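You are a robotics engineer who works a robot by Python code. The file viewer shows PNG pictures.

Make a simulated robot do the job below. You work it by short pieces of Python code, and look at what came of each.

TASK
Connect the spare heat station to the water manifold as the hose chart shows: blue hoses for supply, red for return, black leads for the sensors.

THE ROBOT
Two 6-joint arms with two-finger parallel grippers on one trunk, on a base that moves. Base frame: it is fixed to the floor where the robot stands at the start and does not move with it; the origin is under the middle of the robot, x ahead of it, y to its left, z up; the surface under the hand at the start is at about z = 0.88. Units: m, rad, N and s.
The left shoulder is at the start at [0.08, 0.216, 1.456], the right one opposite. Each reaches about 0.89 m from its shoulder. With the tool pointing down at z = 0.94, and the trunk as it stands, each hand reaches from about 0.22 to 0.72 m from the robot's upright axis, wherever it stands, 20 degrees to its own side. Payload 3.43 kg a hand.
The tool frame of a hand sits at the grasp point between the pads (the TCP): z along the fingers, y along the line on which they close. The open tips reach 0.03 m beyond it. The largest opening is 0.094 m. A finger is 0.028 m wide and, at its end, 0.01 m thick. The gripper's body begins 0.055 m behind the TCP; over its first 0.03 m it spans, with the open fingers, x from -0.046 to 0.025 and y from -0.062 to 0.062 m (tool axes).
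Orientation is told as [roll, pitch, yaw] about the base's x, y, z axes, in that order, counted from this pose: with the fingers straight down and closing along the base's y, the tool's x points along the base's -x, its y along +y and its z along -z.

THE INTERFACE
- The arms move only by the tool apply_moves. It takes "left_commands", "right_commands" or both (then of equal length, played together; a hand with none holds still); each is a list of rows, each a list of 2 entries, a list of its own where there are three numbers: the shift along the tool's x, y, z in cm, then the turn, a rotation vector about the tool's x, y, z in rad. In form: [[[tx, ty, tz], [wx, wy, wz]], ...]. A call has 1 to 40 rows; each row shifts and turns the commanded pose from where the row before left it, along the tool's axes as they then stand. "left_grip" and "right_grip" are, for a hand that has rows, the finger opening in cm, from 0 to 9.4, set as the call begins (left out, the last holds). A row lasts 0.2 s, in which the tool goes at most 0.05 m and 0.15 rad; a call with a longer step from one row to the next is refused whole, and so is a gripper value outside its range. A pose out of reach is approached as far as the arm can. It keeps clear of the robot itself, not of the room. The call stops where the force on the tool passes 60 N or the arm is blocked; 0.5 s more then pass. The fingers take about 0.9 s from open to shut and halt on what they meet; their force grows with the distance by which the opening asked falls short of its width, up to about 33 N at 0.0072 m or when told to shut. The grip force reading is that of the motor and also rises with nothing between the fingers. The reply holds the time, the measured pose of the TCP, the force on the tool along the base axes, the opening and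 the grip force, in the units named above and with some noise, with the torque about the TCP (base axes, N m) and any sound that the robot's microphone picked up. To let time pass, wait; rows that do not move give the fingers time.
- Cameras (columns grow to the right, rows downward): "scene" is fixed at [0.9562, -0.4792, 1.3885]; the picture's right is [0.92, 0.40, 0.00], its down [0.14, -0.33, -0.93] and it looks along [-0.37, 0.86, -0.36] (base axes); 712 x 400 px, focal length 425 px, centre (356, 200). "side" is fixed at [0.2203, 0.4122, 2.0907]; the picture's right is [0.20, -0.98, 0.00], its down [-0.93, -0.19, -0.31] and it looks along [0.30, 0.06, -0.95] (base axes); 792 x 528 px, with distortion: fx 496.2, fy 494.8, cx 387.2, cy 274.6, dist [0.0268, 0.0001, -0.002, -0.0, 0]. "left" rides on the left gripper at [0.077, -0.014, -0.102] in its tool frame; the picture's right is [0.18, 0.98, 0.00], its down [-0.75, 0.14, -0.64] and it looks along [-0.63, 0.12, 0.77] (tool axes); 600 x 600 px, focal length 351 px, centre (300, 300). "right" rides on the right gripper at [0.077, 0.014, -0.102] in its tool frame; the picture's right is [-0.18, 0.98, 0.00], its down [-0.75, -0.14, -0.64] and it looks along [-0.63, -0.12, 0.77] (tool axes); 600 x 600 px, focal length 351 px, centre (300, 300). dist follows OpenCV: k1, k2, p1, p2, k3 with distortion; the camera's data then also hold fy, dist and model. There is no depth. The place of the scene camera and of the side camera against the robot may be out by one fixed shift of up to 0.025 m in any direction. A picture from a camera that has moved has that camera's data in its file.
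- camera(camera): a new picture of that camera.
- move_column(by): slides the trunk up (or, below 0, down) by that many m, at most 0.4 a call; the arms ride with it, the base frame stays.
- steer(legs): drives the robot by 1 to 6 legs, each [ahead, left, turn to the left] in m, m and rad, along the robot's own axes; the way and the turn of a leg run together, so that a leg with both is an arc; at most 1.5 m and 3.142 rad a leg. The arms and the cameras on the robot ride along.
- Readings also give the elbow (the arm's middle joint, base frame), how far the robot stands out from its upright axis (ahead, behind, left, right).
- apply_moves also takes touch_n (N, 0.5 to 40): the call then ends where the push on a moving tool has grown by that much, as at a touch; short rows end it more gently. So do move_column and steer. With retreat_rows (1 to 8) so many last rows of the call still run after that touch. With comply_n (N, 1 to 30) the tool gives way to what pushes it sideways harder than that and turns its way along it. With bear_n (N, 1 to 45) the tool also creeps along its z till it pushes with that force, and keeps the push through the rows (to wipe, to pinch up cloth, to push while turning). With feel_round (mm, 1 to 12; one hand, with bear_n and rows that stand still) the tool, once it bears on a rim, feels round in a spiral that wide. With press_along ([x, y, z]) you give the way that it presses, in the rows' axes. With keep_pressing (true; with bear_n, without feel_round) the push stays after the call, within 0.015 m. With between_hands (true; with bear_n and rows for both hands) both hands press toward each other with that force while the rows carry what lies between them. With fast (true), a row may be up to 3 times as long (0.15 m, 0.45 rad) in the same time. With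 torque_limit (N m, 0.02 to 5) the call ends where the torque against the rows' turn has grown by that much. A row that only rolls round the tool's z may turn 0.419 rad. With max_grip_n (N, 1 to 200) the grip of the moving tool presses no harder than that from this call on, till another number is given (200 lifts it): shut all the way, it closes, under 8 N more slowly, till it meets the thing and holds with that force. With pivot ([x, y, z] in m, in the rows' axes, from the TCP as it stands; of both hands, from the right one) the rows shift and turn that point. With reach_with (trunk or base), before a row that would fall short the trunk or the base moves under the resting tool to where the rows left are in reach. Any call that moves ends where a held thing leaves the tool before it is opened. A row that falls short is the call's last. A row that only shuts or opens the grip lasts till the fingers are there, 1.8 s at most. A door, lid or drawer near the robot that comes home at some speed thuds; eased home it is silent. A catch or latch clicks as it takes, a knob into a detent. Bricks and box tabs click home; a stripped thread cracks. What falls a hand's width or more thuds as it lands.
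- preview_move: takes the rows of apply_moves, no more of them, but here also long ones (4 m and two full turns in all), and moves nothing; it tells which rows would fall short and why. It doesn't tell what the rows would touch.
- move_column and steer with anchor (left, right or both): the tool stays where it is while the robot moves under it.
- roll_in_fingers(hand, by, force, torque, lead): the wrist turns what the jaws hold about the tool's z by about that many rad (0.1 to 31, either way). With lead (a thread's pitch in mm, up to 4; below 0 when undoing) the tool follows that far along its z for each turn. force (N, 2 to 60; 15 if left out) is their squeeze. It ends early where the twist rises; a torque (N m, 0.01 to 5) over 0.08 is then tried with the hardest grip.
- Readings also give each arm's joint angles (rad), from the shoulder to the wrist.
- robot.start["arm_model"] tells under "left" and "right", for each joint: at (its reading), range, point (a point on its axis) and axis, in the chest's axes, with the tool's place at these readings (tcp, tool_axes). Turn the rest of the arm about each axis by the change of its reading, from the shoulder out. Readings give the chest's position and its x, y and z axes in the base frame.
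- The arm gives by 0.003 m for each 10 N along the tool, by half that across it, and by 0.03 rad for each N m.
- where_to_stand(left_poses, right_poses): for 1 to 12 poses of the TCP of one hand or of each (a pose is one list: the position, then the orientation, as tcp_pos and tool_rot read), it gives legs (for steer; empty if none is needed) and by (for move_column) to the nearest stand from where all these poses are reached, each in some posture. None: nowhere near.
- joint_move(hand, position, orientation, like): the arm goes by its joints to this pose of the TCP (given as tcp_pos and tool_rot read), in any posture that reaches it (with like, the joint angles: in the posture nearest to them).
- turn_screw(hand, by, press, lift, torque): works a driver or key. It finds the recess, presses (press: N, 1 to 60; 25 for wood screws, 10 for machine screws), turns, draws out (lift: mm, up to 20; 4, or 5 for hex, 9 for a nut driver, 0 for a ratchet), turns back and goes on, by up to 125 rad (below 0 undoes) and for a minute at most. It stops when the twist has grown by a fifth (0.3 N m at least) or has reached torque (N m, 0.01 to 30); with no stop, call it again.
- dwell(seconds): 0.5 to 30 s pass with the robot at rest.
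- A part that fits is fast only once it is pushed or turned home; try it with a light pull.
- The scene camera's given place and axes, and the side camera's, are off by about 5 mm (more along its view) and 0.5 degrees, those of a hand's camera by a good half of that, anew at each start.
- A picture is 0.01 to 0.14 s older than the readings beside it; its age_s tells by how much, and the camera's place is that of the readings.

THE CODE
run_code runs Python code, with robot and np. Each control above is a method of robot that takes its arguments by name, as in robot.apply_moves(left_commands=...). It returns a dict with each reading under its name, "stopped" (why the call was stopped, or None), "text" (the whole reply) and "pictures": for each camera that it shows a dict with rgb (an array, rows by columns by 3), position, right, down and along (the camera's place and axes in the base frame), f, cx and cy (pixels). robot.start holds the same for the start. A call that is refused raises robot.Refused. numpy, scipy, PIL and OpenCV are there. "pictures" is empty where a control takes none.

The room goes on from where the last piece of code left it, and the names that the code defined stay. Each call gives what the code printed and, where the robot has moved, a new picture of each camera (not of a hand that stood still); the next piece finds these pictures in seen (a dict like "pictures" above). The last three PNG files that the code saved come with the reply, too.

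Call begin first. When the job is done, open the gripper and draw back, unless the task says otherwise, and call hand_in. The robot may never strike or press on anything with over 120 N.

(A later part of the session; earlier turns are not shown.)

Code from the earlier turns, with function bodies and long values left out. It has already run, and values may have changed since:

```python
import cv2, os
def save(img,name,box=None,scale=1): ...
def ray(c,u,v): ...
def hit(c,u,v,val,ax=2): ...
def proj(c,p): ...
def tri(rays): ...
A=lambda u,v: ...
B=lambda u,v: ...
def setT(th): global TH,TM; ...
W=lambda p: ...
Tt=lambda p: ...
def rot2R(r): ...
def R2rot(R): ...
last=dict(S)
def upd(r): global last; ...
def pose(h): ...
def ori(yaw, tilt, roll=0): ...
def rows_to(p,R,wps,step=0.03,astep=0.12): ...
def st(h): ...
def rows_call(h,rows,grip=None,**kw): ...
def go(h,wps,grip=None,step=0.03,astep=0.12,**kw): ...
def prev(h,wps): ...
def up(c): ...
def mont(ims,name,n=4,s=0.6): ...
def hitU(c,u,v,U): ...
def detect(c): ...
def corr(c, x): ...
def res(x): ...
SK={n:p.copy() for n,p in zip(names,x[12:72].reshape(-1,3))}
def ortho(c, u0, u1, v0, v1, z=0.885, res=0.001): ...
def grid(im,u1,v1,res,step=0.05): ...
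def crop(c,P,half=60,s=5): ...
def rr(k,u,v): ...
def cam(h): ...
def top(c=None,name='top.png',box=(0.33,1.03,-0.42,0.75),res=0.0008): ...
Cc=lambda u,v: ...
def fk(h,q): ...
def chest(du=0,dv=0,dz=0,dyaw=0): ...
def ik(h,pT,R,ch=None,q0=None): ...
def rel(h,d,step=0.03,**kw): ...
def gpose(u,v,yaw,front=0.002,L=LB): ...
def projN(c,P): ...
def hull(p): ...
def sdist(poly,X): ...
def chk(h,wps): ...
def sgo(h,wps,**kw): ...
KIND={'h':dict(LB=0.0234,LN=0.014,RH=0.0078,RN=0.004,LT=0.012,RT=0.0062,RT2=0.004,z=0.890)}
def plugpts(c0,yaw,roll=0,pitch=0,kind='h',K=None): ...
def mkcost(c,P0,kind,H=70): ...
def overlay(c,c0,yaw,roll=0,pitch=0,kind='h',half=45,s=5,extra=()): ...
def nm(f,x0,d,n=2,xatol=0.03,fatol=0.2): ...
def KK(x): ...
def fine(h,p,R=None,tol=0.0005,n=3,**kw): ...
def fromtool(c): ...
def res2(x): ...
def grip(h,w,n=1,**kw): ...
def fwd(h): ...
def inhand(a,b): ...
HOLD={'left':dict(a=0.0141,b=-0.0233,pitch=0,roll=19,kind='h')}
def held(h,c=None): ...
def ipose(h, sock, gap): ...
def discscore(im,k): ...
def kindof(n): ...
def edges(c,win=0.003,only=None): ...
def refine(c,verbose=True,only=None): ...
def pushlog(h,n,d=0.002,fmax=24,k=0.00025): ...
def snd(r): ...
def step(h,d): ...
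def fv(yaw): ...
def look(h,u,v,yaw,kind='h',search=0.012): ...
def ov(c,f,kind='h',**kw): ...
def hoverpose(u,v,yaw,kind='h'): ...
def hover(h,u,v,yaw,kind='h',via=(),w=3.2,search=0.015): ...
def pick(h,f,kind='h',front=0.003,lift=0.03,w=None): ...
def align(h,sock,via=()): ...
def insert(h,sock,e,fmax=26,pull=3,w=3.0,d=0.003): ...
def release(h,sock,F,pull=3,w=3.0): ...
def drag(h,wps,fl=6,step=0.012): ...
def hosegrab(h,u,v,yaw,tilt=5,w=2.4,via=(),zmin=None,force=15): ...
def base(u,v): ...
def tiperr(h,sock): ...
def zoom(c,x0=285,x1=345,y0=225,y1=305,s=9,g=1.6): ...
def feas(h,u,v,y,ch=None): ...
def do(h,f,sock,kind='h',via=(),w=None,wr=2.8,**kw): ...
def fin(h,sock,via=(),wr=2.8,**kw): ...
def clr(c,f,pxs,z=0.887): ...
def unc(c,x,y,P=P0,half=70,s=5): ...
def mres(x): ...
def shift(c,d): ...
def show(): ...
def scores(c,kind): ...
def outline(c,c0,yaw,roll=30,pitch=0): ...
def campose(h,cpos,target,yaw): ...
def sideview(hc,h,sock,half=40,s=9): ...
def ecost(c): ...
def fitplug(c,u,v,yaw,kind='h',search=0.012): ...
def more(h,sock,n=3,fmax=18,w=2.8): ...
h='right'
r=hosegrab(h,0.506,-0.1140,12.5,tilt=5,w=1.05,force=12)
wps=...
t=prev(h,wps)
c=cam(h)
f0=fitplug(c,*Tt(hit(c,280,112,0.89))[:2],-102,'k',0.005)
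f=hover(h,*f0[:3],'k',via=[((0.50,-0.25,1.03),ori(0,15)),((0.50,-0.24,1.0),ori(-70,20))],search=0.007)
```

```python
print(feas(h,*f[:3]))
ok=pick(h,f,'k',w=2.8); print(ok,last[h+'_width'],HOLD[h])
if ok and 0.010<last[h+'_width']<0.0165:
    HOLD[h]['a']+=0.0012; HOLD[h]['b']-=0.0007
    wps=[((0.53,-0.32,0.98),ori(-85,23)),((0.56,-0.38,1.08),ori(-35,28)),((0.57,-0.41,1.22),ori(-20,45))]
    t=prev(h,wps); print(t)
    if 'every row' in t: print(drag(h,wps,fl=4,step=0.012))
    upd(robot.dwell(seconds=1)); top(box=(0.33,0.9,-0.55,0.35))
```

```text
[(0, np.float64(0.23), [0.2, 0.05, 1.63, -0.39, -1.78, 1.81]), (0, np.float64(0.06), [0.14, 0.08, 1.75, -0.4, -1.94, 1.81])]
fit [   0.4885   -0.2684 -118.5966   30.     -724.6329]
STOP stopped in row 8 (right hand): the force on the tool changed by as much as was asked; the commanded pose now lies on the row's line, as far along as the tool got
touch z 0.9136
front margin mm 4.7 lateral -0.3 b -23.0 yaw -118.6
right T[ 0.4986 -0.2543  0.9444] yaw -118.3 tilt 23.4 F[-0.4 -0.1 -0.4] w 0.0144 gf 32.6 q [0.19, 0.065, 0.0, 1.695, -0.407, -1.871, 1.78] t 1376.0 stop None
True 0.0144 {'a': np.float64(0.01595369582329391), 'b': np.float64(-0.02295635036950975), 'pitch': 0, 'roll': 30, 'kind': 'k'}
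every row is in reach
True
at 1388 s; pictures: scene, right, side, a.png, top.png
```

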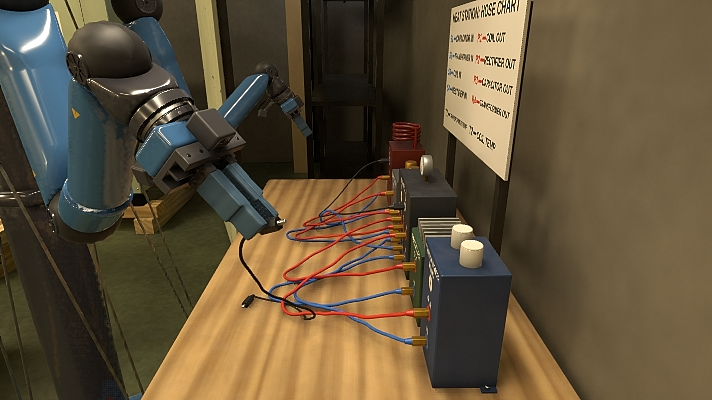

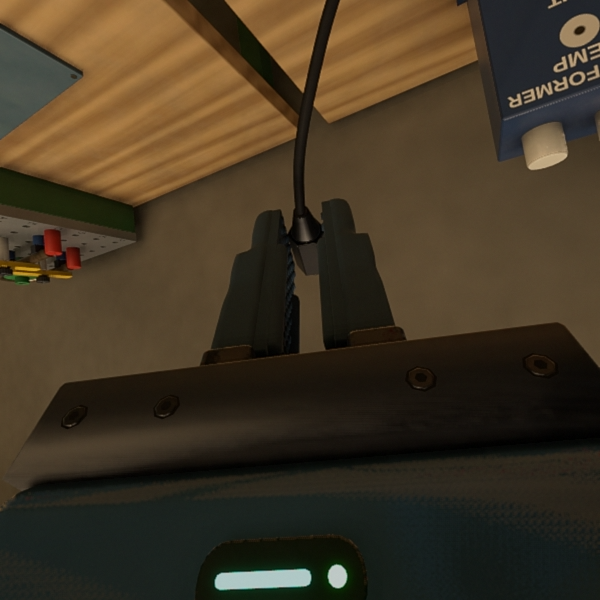

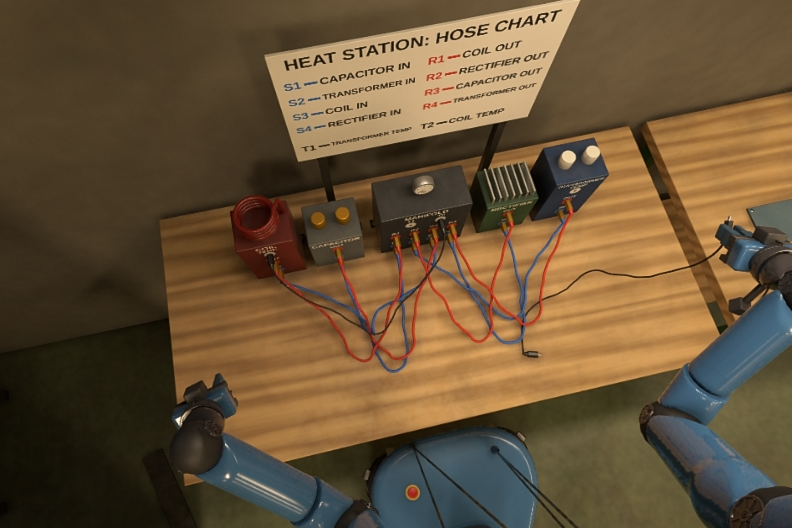

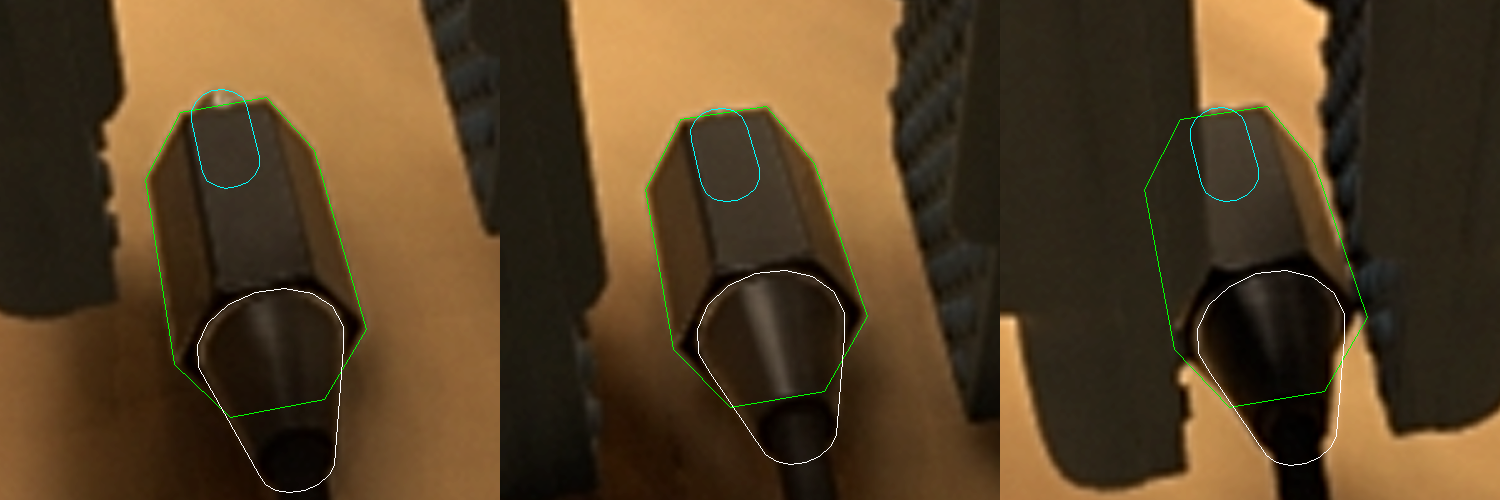

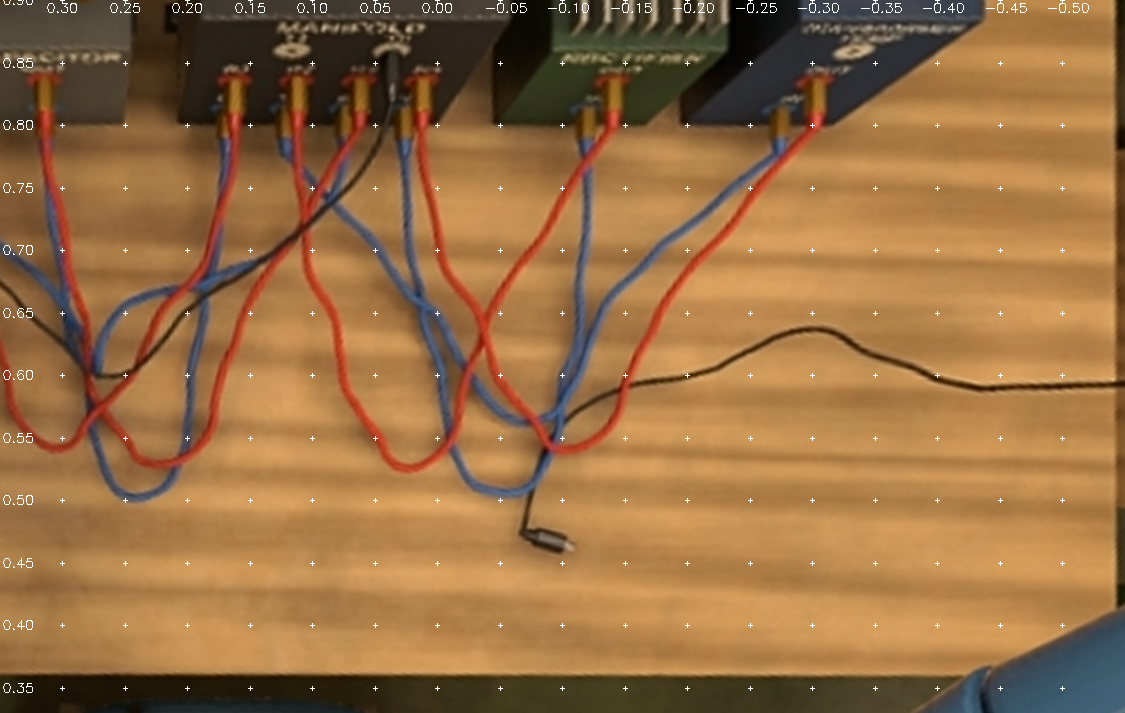

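```python
for wps in [[((0.47,-0.45,1.17),ori(-35,40)),((0.40,-0.50,1.17),ori(-50,40))],[((0.47,-0.48,1.15),ori(-45,40)),((0.40,-0.54,1.13),ori(-60,40))]]:
    t=prev(h,wps); print(t[:200])
    if 'every row' in t: print(drag(h,wps,fl=4,step=0.01)); break
upd(robot.dwell(seconds=1)); st(h); top(box=(0.33,0.9,-0.55,0.35))
```

```text
every row is in reach
True
right T[ 0.401  -0.5017  1.1701] yaw -49.7 tilt 39.8 F[ 0.6 -0.4  0.5] w 0.0144 gf 32.8 q [1.096, 0.138, 0.0, 2.278, 0.143, -1.73, -0.148] t 1396.1 stop None
at 1396 s; pictures: scene, right, side, top.png
```

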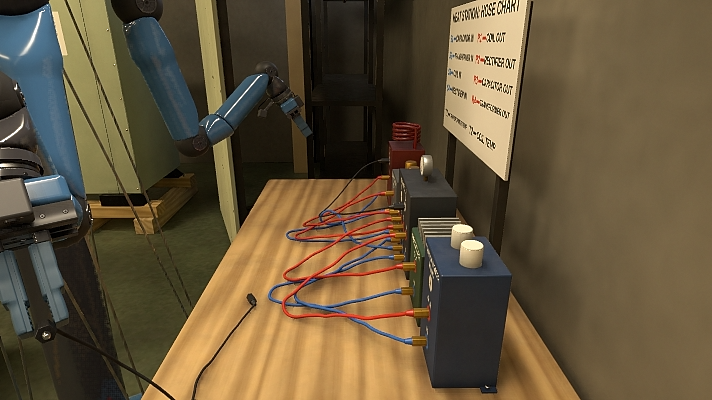

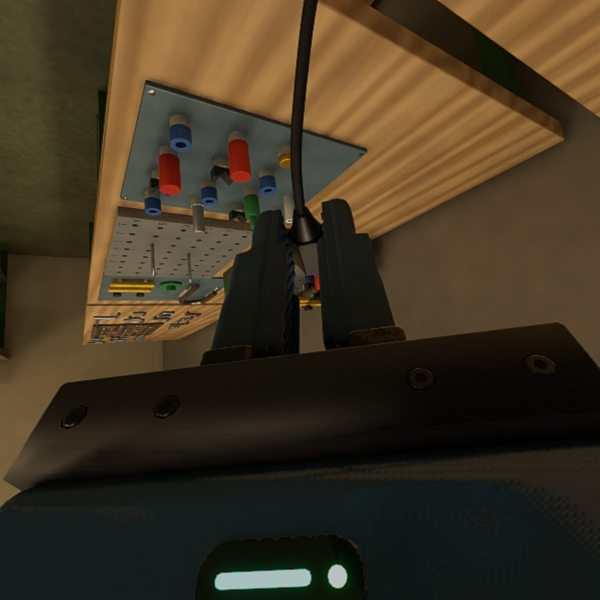

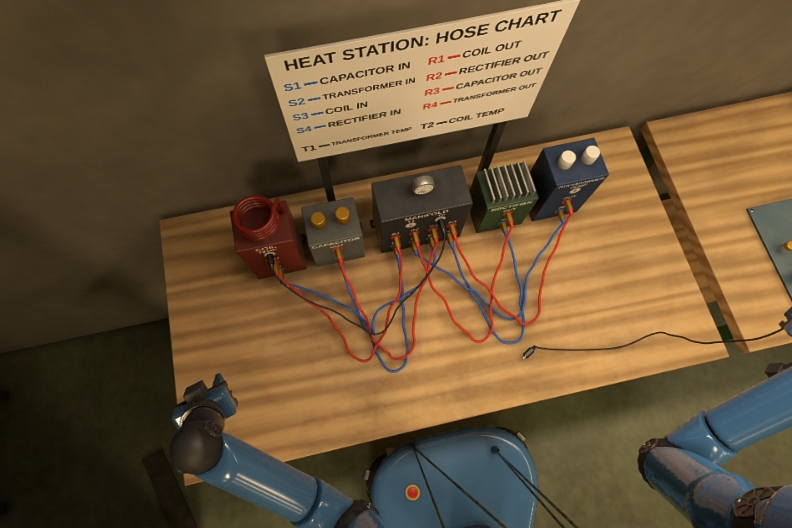

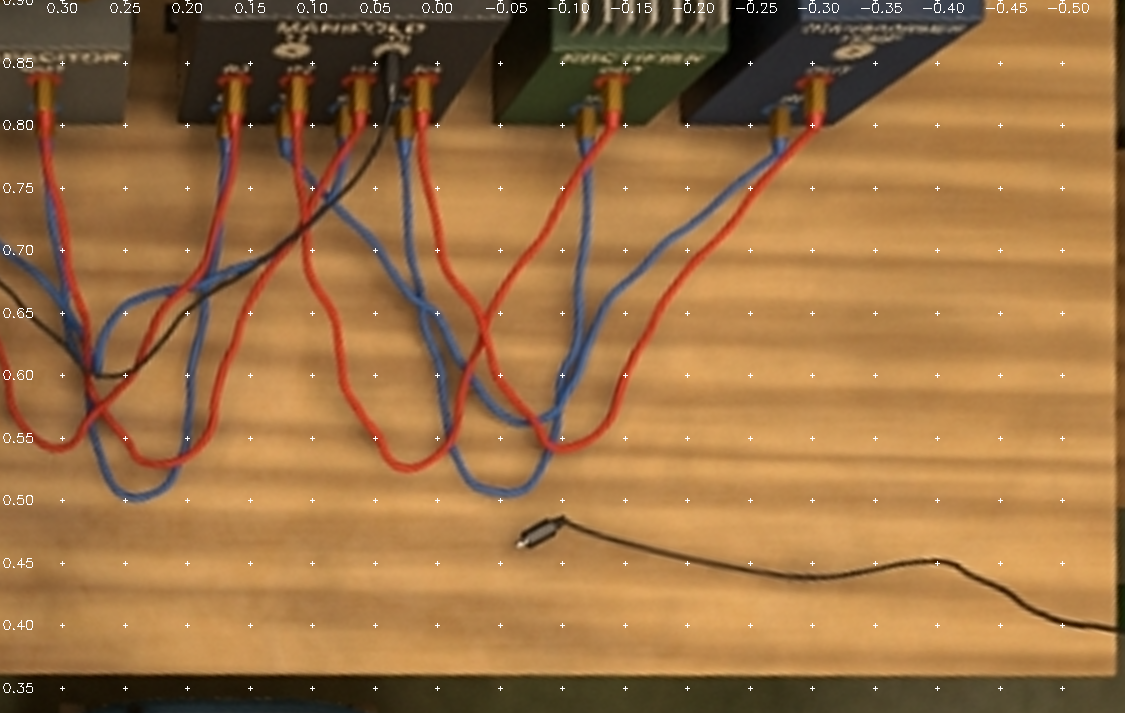

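```python
wps=[((0.46,-0.57,1.21),ori(-45,42))]
t=prev(h,wps); print(t[:200])
if 'every row' in t: print(drag(h,wps,fl=4,step=0.01))
sgo(h,[((0.58,-0.44,1.18),ori(-20,35))],step=0.015)
ok=fin(h,'trT',via=[((0.68,-0.29,1.11),ori(-3,23))],fmax=20,d=0.0025); print(ok)
top(box=(0.33,0.9,-0.55,0.35))
```

```text
every row is in reach
True
right T[ 0.7465 -0.2578  1.0574] yaw -0.0 tilt 23.0 F[-0.7 -0.3  0.1] w 0.0144 gf 33.1 q [0.288, 0.517, 0.0, 1.405, 0.113, -1.538, -0.264] t 1407.4 stop None
refine [-1.5  -0.73  1.66] [-0.03  0.26 -0.11  0.05] {'recI': 32, 'recO': 21, 'trI': 9, 'trO': 2, 'trT': 17} rms 1.21
tip-socket mm [-18.83  -0.53   1.05] yaw 0.1 pitch -0.1 True
refine [-0.9  -1.28  2.12] [-0.55  0.23  0.41  0.09] {'recI': 33, 'recO': 20, 'trI': 12, 'trO': 21, 'trT': 10} rms 1.5
tip-socket mm [-6.23  0.8  -0.24] yaw 0.1 pitch -0.1 True
[ 0.7611 -0.2578  1.0562] [-0.2  0.3 -0.2] [ 0.02 -0.04  0.01] 0.0144 []
  depth -1.8 [-2.1  1.5 -1.5] []
  depth -0.3 [-4.5  0.6 -1.5] []
  depth 0.7 [-7.2  0.5  0.5] []
  depth 2.4 [-9.4  0.8  0.4] []
  depth 4.7 [-7.9  0.7  0.7] ['heard: snap']
[ 0.7695 -0.2573  1.0556] [ 0.8  1.3 -0. ] [ 0.02 -0.02  0.05] 0.0144 []
[ 0.7694 -0.2572  1.0555] [4.  0.7 0.8] [ 0.04 -0.09  0.01] 0.0144 []
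pull [4.  0.7 0.8] moved mm -0.3
[ 0.7695 -0.2572  1.0556] [0.4 0.2 1.4] [ 0.03 -0.    0.04] 0.0144 []
['capI', 'S1', 'recI', 'S4', 'S2', 'trI', 'coilI', 'S3', 'capO', 'R3', 'R1', 'coilO', 'R2', 'recO', 'R4', 'trO', 'T2', 'coilT', 'trT']
True
at 1421 s; pictures: scene, right, side, b.png, c.png, top.png
```

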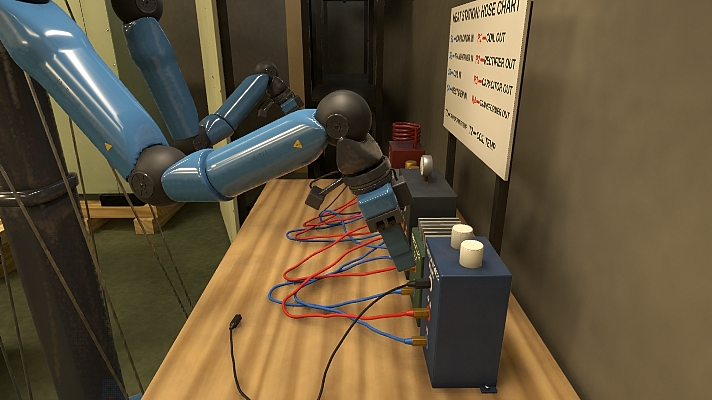

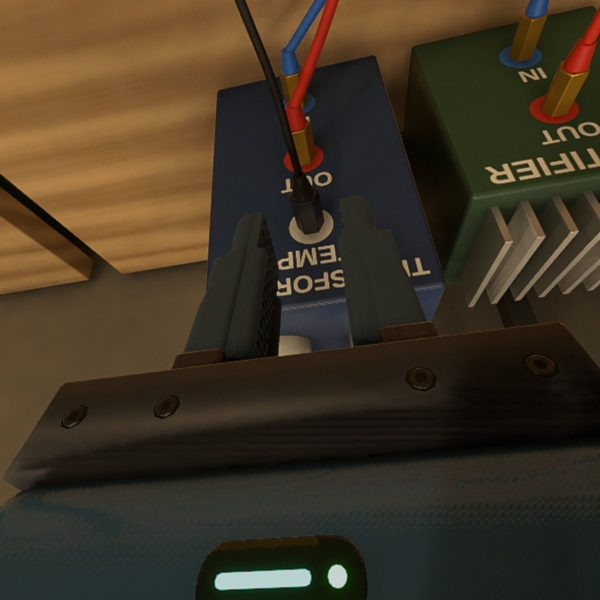

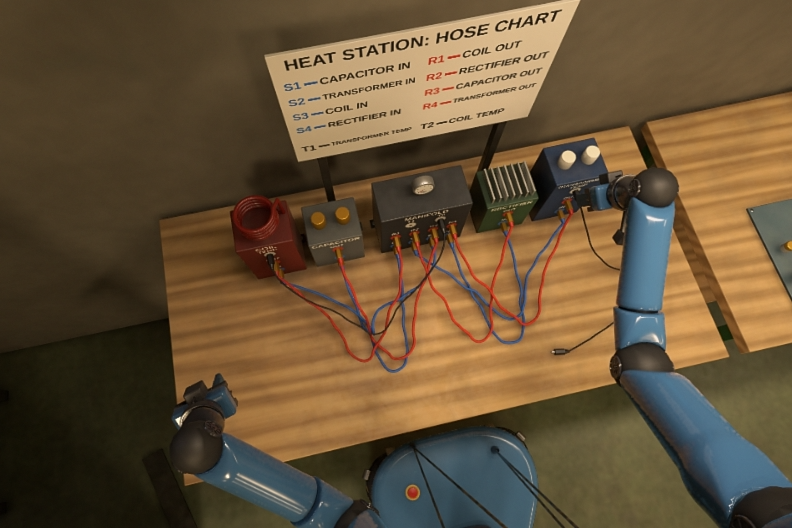

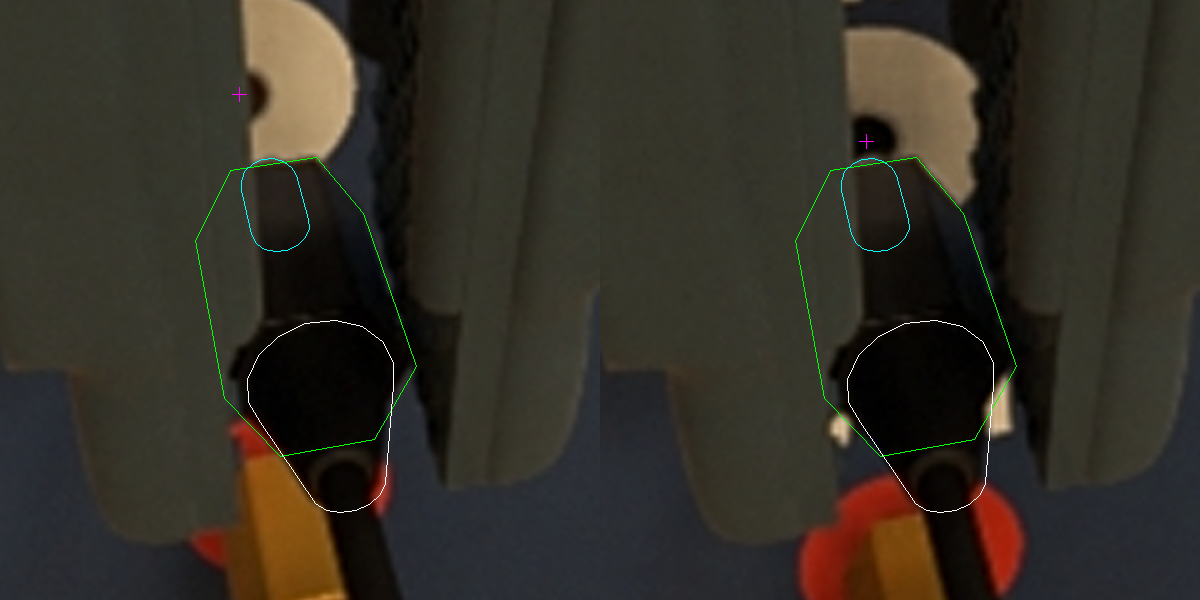

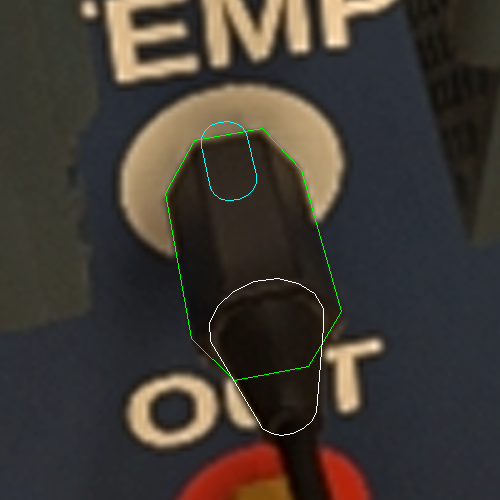

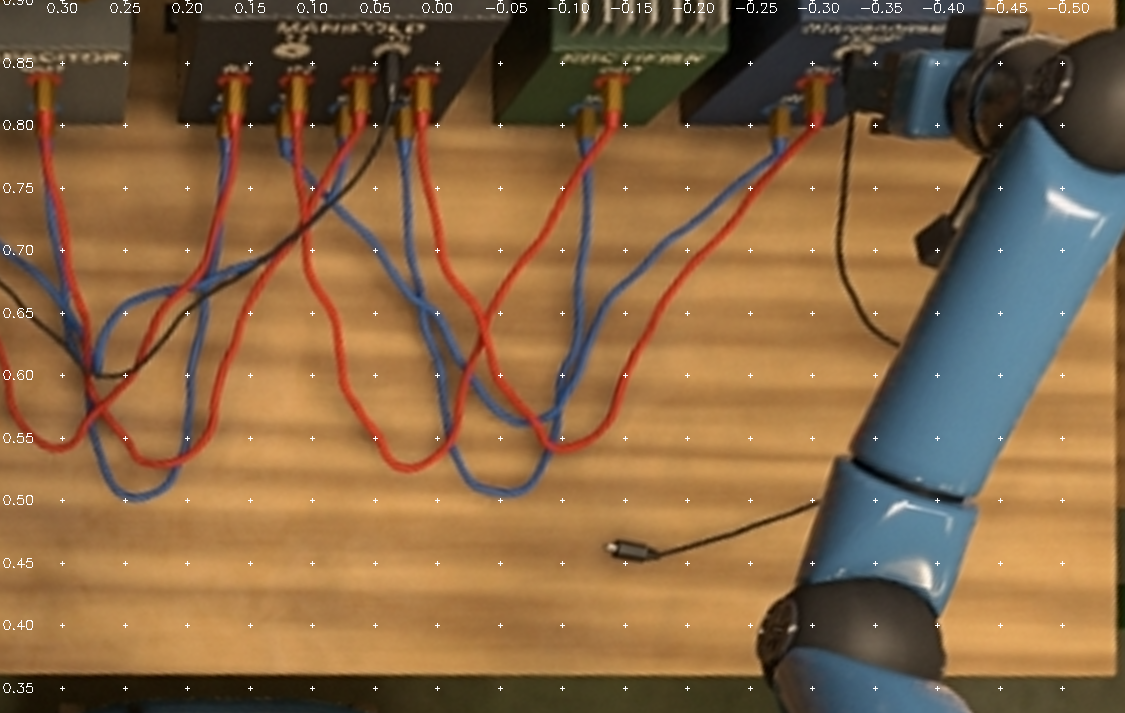

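```python
sgo(h,[((0.64,-0.24,1.13),ori(10,25))])
for dv,dz in[(0,0),(0,0.04),(0.1,0.04),(0.1,0)]:
    ch=chest(0,dv,dz); p,R=ipose(h,'T1',-0.01); q,e,m=ik(h,p,R,ch); print(dv,dz,feas(h,0.459,-0.153,82,ch),round(e*1e3),round(m,2))
upd(robot.move_column(by=0.035)); sgo('left',[((0.52,0.52,1.14),ori(15,35))]); base(0.08,0.19)
f=hover(h,0.460,-0.151,82,'k',via=[((0.50,-0.17,1.05),ori(50,23))],search=0.009)
```

```text
0 0 [(0, np.float64(0.22), [0.44, -0.12, 1.81, 0.39, -1.79, -1.8]), (0, np.float64(0.04), [0.52, -0.09, 1.93, 0.4, -1.96, -1.81])] 0 0.61
0 0.04 [(0, np.float64(0.33), [0.44, -0.12, 1.67, 0.38, -1.67, -1.85]), (0, np.float64(0.16), [0.52, -0.1, 1.81, 0.39, -1.85, -1.86])] 0 0.73
0.1 0.04 [(0, np.float64(0.25), [0.69, 0.03, 1.51, 0.35, -1.75, -2.09]), (0, np.float64(0.09), [0.75, 0.06, 1.63, 0.35, -1.92, -2.09])] 0 0.65
0.1 0 [(0, np.float64(0.13), [0.69, 0.02, 1.65, 0.36, -1.87, -2.05]), (5, np.float64(0.0), [0.75, 0.06, 1.76, 0.37, -2.01, -2.05])] 0 0.54
base [0.0758 0.1857 0.    ] 0.425 None []
SHORT 0.004704022641611088 time_s: 1428.6
left_tcp_pos: [0.2243, 0.7632, 1.1394]
left_tool_rot: [0.003, -0.613, 0.681]
left_force: [1.0, -0.5, -0.4]
left_moment: [0.03, 0.04, -0.01]
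left_width: 0.0286
left_gripper_force: 0.1
left_joint angles: [0.609, -0.03, 0.0, 2.271, 0.201, -1.655, -0.278]
left_elbow: [-0.0059, 0.4544, 1.139]
right_tcp_pos: [0.4943, 0.0084, 0.9612]
right_tool_rot: [-0.003, -0.41, 1.854]
right_force: [-1.
right T[ 0.4546 -0.1942  0.9612] yaw 82.1 tilt 23.5 F[-1.2  0.4  0.1] w 0.0315 gf 0.1 q [0.721, 0.051, 0.0, 1.656, 0.363, -1.916, -2.059] t 1428.6 stop None
fit [   0.4604   -0.1558   80.2968   30.     -722.4331]
at 1429 s; pictures: scene, right, left, side, a.png
```

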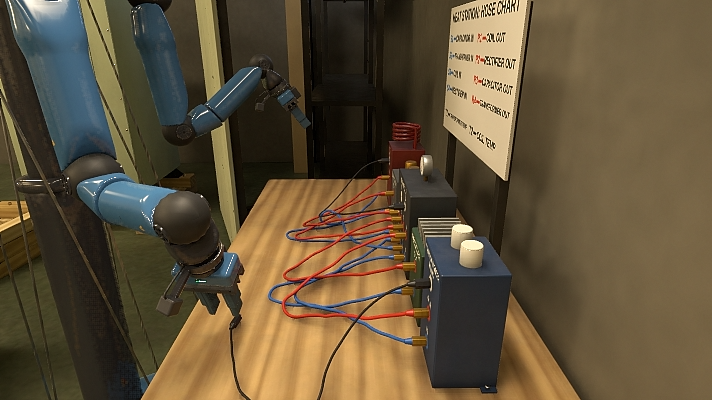

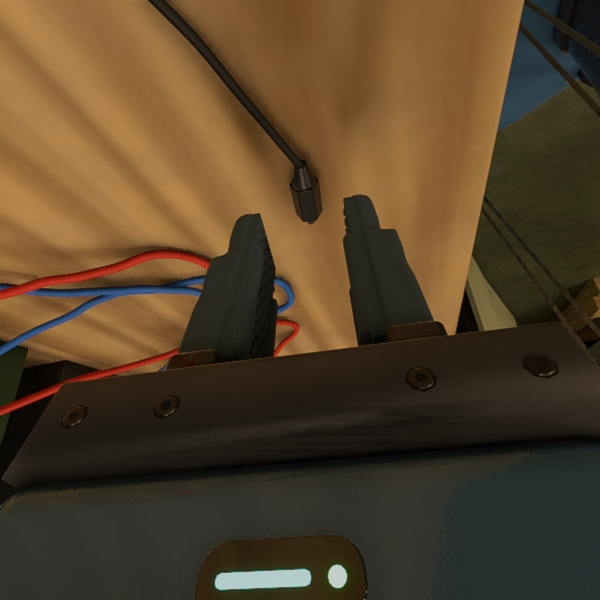

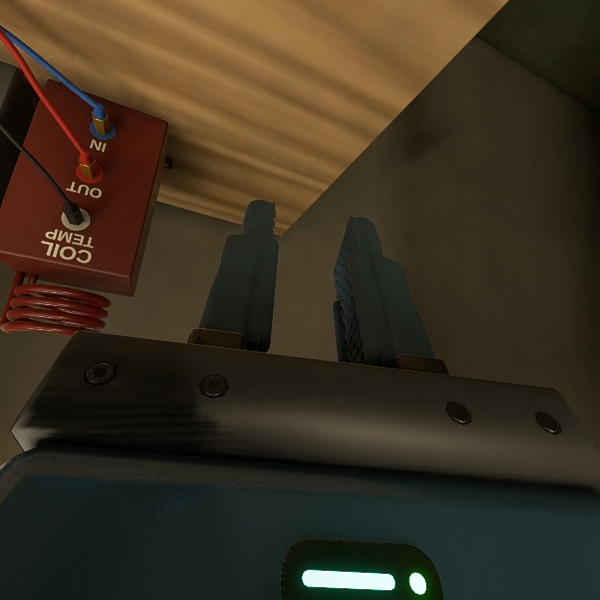

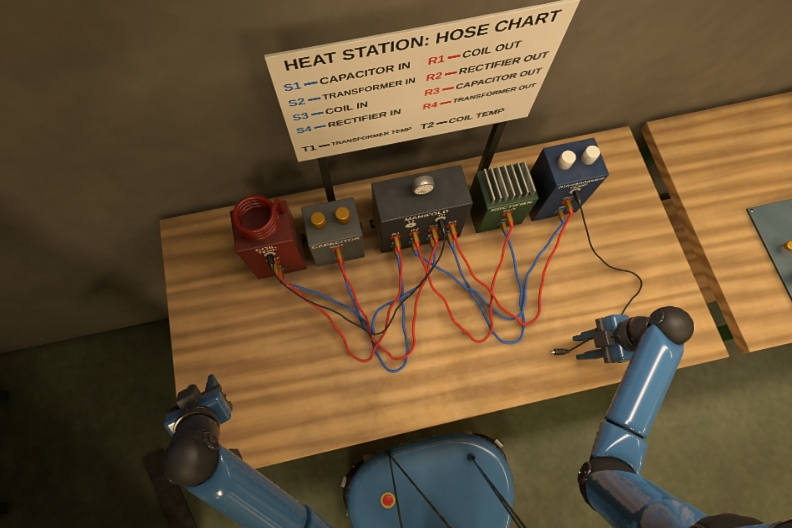

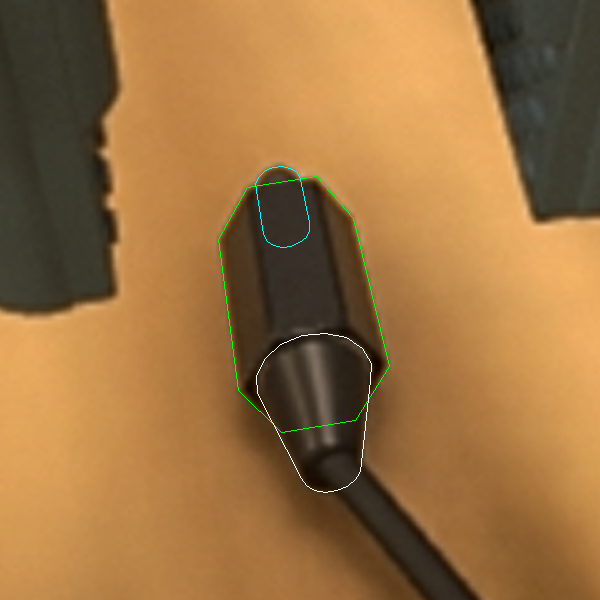

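```python
ok=pick(h,f,'k',w=2.6); print(ok,last[h+'_width'],HOLD[h])
if ok and 0.010<last[h+'_width']<0.0165:
    HOLD[h]['a']+=0.0022; HOLD[h]['b']-=0.0009
    sgo(h,[((0.52,-0.15,1.02),ori(45,23)),((0.60,-0.06,1.15),ori(10,30))],step=0.015)
    ok=fin(h,'T1',via=[((0.68,0.12,1.14),ori(0,25))],fmax=20,d=0.0025); print(ok)
```

```text
fit [   0.4603   -0.1546   80.2968   30.     -632.8467]
STOP stopped in row 8 (right hand): the force on the tool changed by as much as was asked; the commanded pose now lies on the row's line, as far along as the tool got
touch z 0.9137
front margin mm 2.1 lateral 0.4 b -22.9 yaw 80.3
right T[ 0.458  -0.1709  0.9457] yaw 80.4 tilt 22.8 F[0.5 0.3 0.6] w 0.0144 gf 33.0 q [0.665, 0.01, 0.0, 1.653, 0.363, -1.841, -1.997] t 1436.3 stop None
True 0.0144 {'a': np.float64(0.013367439457939632), 'b': np.float64(-0.022854340983189395), 'pitch': 0, 'roll': 30, 'kind': 'k'}
right T[0.7496 0.1373 1.055 ] yaw 0.4 tilt 22.8 F[ 1.1 -0.4  0.7] w 0.0144 gf 33.0 q [-0.309, 0.539, 0.0, 1.251, -0.124, -1.41, 0.304] t 1445.3 stop None
refine [-0.59  0.02  0.27] [ 0.42 -0.36  0.19  0.12] {'S1': 16, 'R1': 29, 'S2': 13, 'R2': 2, 'S3': 15, 'R3': 29, 'S4': 20, 'R4': 28, 'T1': 18, 'T2': 21, 'capI': 19} rms 0.6
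tip-socket mm [-16.94  -0.79  -1.28] yaw 0.3 pitch -0.1 True
refine [-1.29 -1.42  0.47] [-0.06 -0.84 -0.78  0.11] {'S1': 15, 'R1': 28, 'S2': 15, 'R2': 18, 'S3': 18, 'R3': 29, 'S4': 22, 'R4': 28, 'T1': 13, 'T2': 22, 'capI': 15} rms 0.51
tip-socket mm [-5.22 -0.78 -0.55] yaw 0.4 pitch -0.2 True
[0.7633 0.1378 1.0574] [-0.2 -0.2 -0.4] [-0.04  0.03  0.  ] 0.0144 []
  depth -2.0 [-0.6 -0.  -1.2] []
  depth -0.3 [-2.4 -0.5 -0.4] []
  depth 0.9 [-4.5 -0.9 -0. ] []
  depth 1.5 [-7.  -0.6  1. ] []
  depth 3.5 [-9.9 -0.7  0.7] []
  depth 7.4 [-7.8 -0.6 -0.9] ['heard: snap']
[0.7736 0.138  1.0566] [ 0.8 -0.  -1.6] [0.   0.01 0.01] 0.0144 []
[0.7735 0.1381 1.0565] [ 4.7  0.2 -1.7] [ 0.03 -0.07  0.  ] 0.0144 []
pull [ 4.7  0.2 -1.7] moved mm -0.3
[0.7737 0.1381 1.0568] [-0.  -0.1 -3.3] [-0.04  0.11  0.01] 0.0144 []
['capI', 'S1', 'recI', 'S4', 'S2', 'trI', 'coilI', 'S3', 'capO', 'R3', 'R1', 'coilO', 'R2', 'recO', 'R4', 'trO', 'T2', 'coilT', 'trT', 'T1']
True
at 1460 s; pictures: scene, right, side, a.png, b.png, c.png
```

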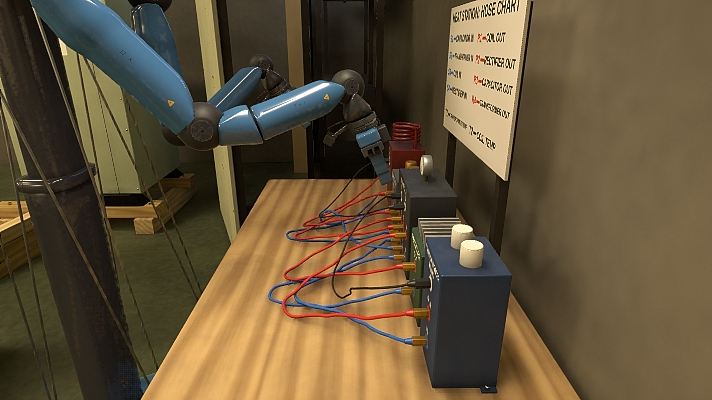

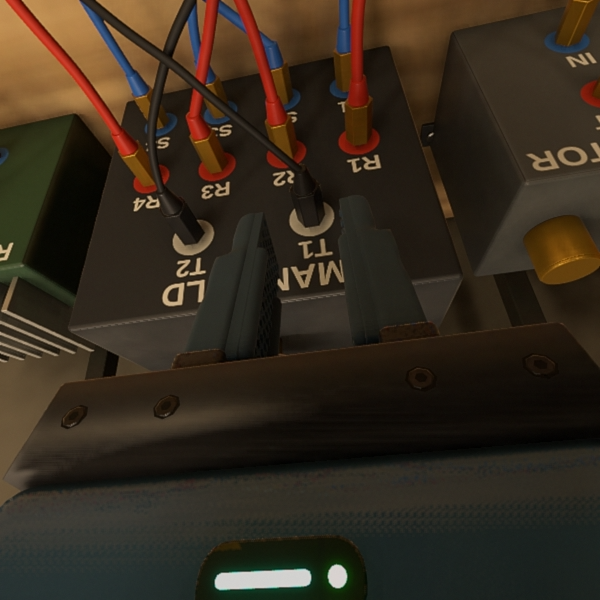

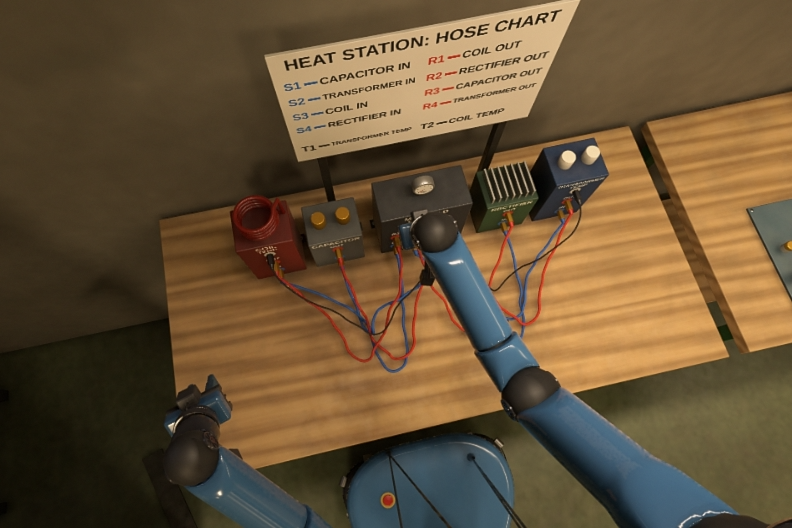

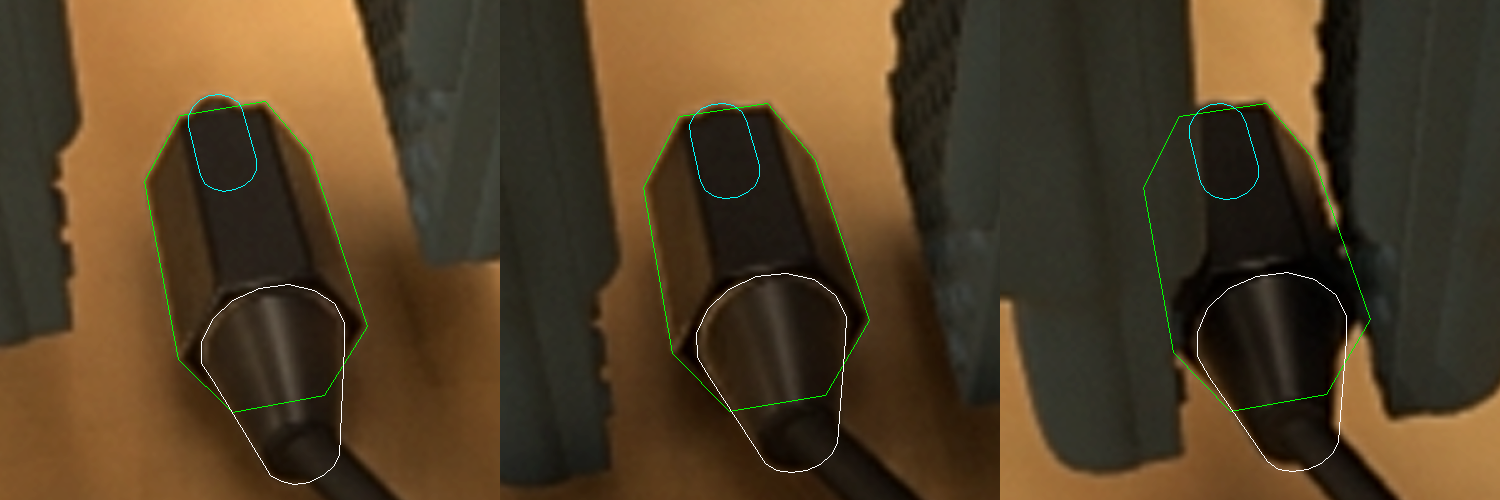

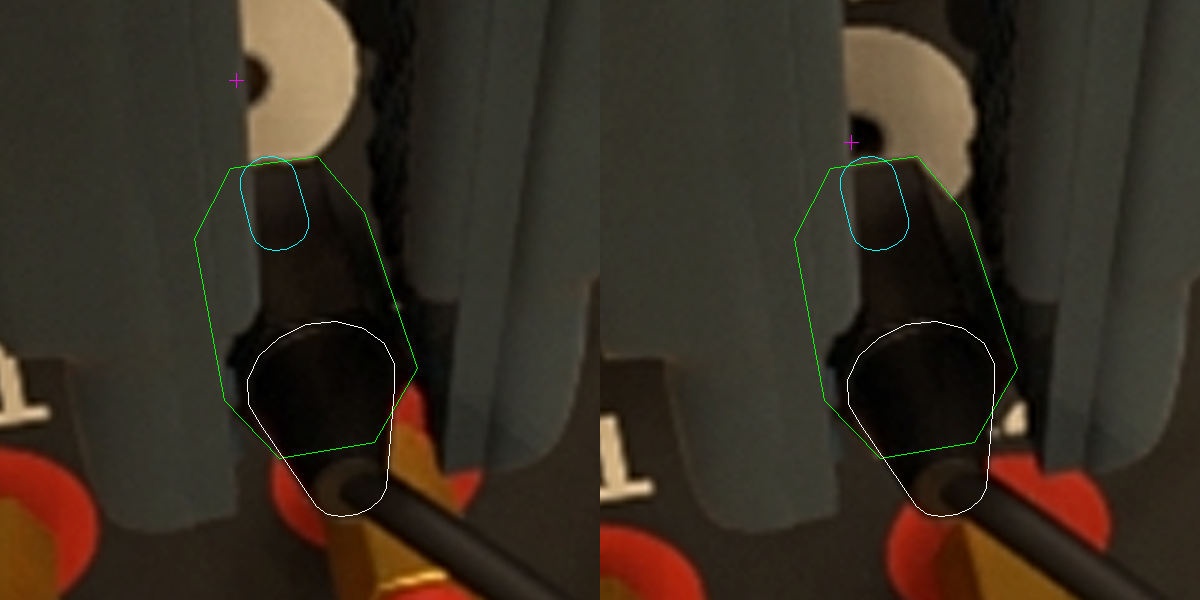

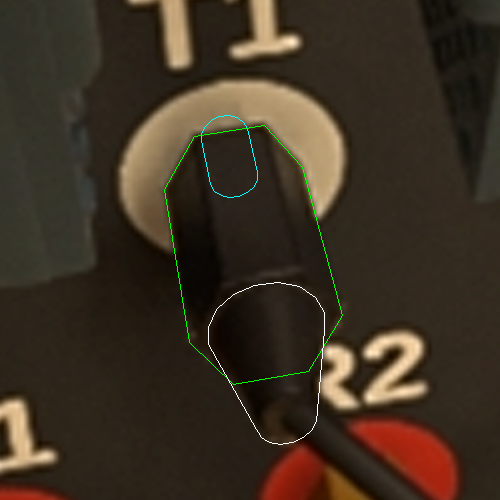

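```python
VS={}
def shot(h,p,R,names):
    sgo(h,[(p,R)],grip=7,step=0.025); upd(robot.dwell(seconds=0.7)); c=refine(cam(h),False)
    for n in names: VS[n]=c
    return c
sgo('right',[((0.70,0.13,1.14),ori(0,23))])
c1=shot('right',(0.72,0.10,1.13),ori(0,18),['S1','S2','S3','S4','R1','R2','R3','R4','T1','T2'])
sgo('right',[((0.66,0.0,1.16),ori(0,25))])
c2=shot('right',(0.72,-0.18,1.13),ori(0,18),['recI','recO','trI','trO','trT'])
sgo('right',[((0.58,-0.25,1.16),ori(0,32))])
c3=shot('left',(0.72,0.39,1.13),ori(0,18),['capI','capO','coilI','coilO','coilT'])
sgo('left',[((0.56,0.52,1.16),ori(10,35))])
ims=[]
for n in ['S1','S2','S3','S4','R1','R2','R3','R4','T1','T2','capI','capO','coilI','coilO','coilT','recI','recO','trI','trO','trT']:
    k='k' if 'T' in n else 'h'; im=np.ascontiguousarray(overlay(VS[n],SK[n]-[KIND[k]['LB']/2+0.0012,0,0],0,30,0,k,half=37,s=4))
    cv2.putText(im,n,(4,20),0,0.7,(255,255,0),2); ims.append(im)
save(np.vstack([np.hstack(ims[i:i+5]) for i in range(0,20,5)]),'a.png')
save(np.hstack([np.clip(up(c)[200:]*1.3,0,255).astype(np.uint8) for c in(c3,c1,c2)]),'b.png')
top()
```

```text
SHORT 0.004739108629935273 time_s: 1474.6
left_tcp_pos: [0.3018, 0.7009, 1.1572]
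left_tool_rot: [0.004, -0.614, 0.59]
left_force: [-0.1, 1.4, -0.4]
left_moment: [-0.02, -0.02, -0.02]
left_width: 0.0703
left_gripper_force: 0.0
left_joint angles: [0.311, 0.01, 0.0, 2.29, 0.079, -1.691, -0.11]
left_elbow: [0.0106, 0.4583, 1.1375]
right_tcp_pos: [0.6299, 0.0104, 1.1599]
right_tool_rot: [0.002, -0.556, 0.419]
right_force: [-0.5,
at 1475 s; pictures: scene, right, left, side, a.png, b.png, top.png
```

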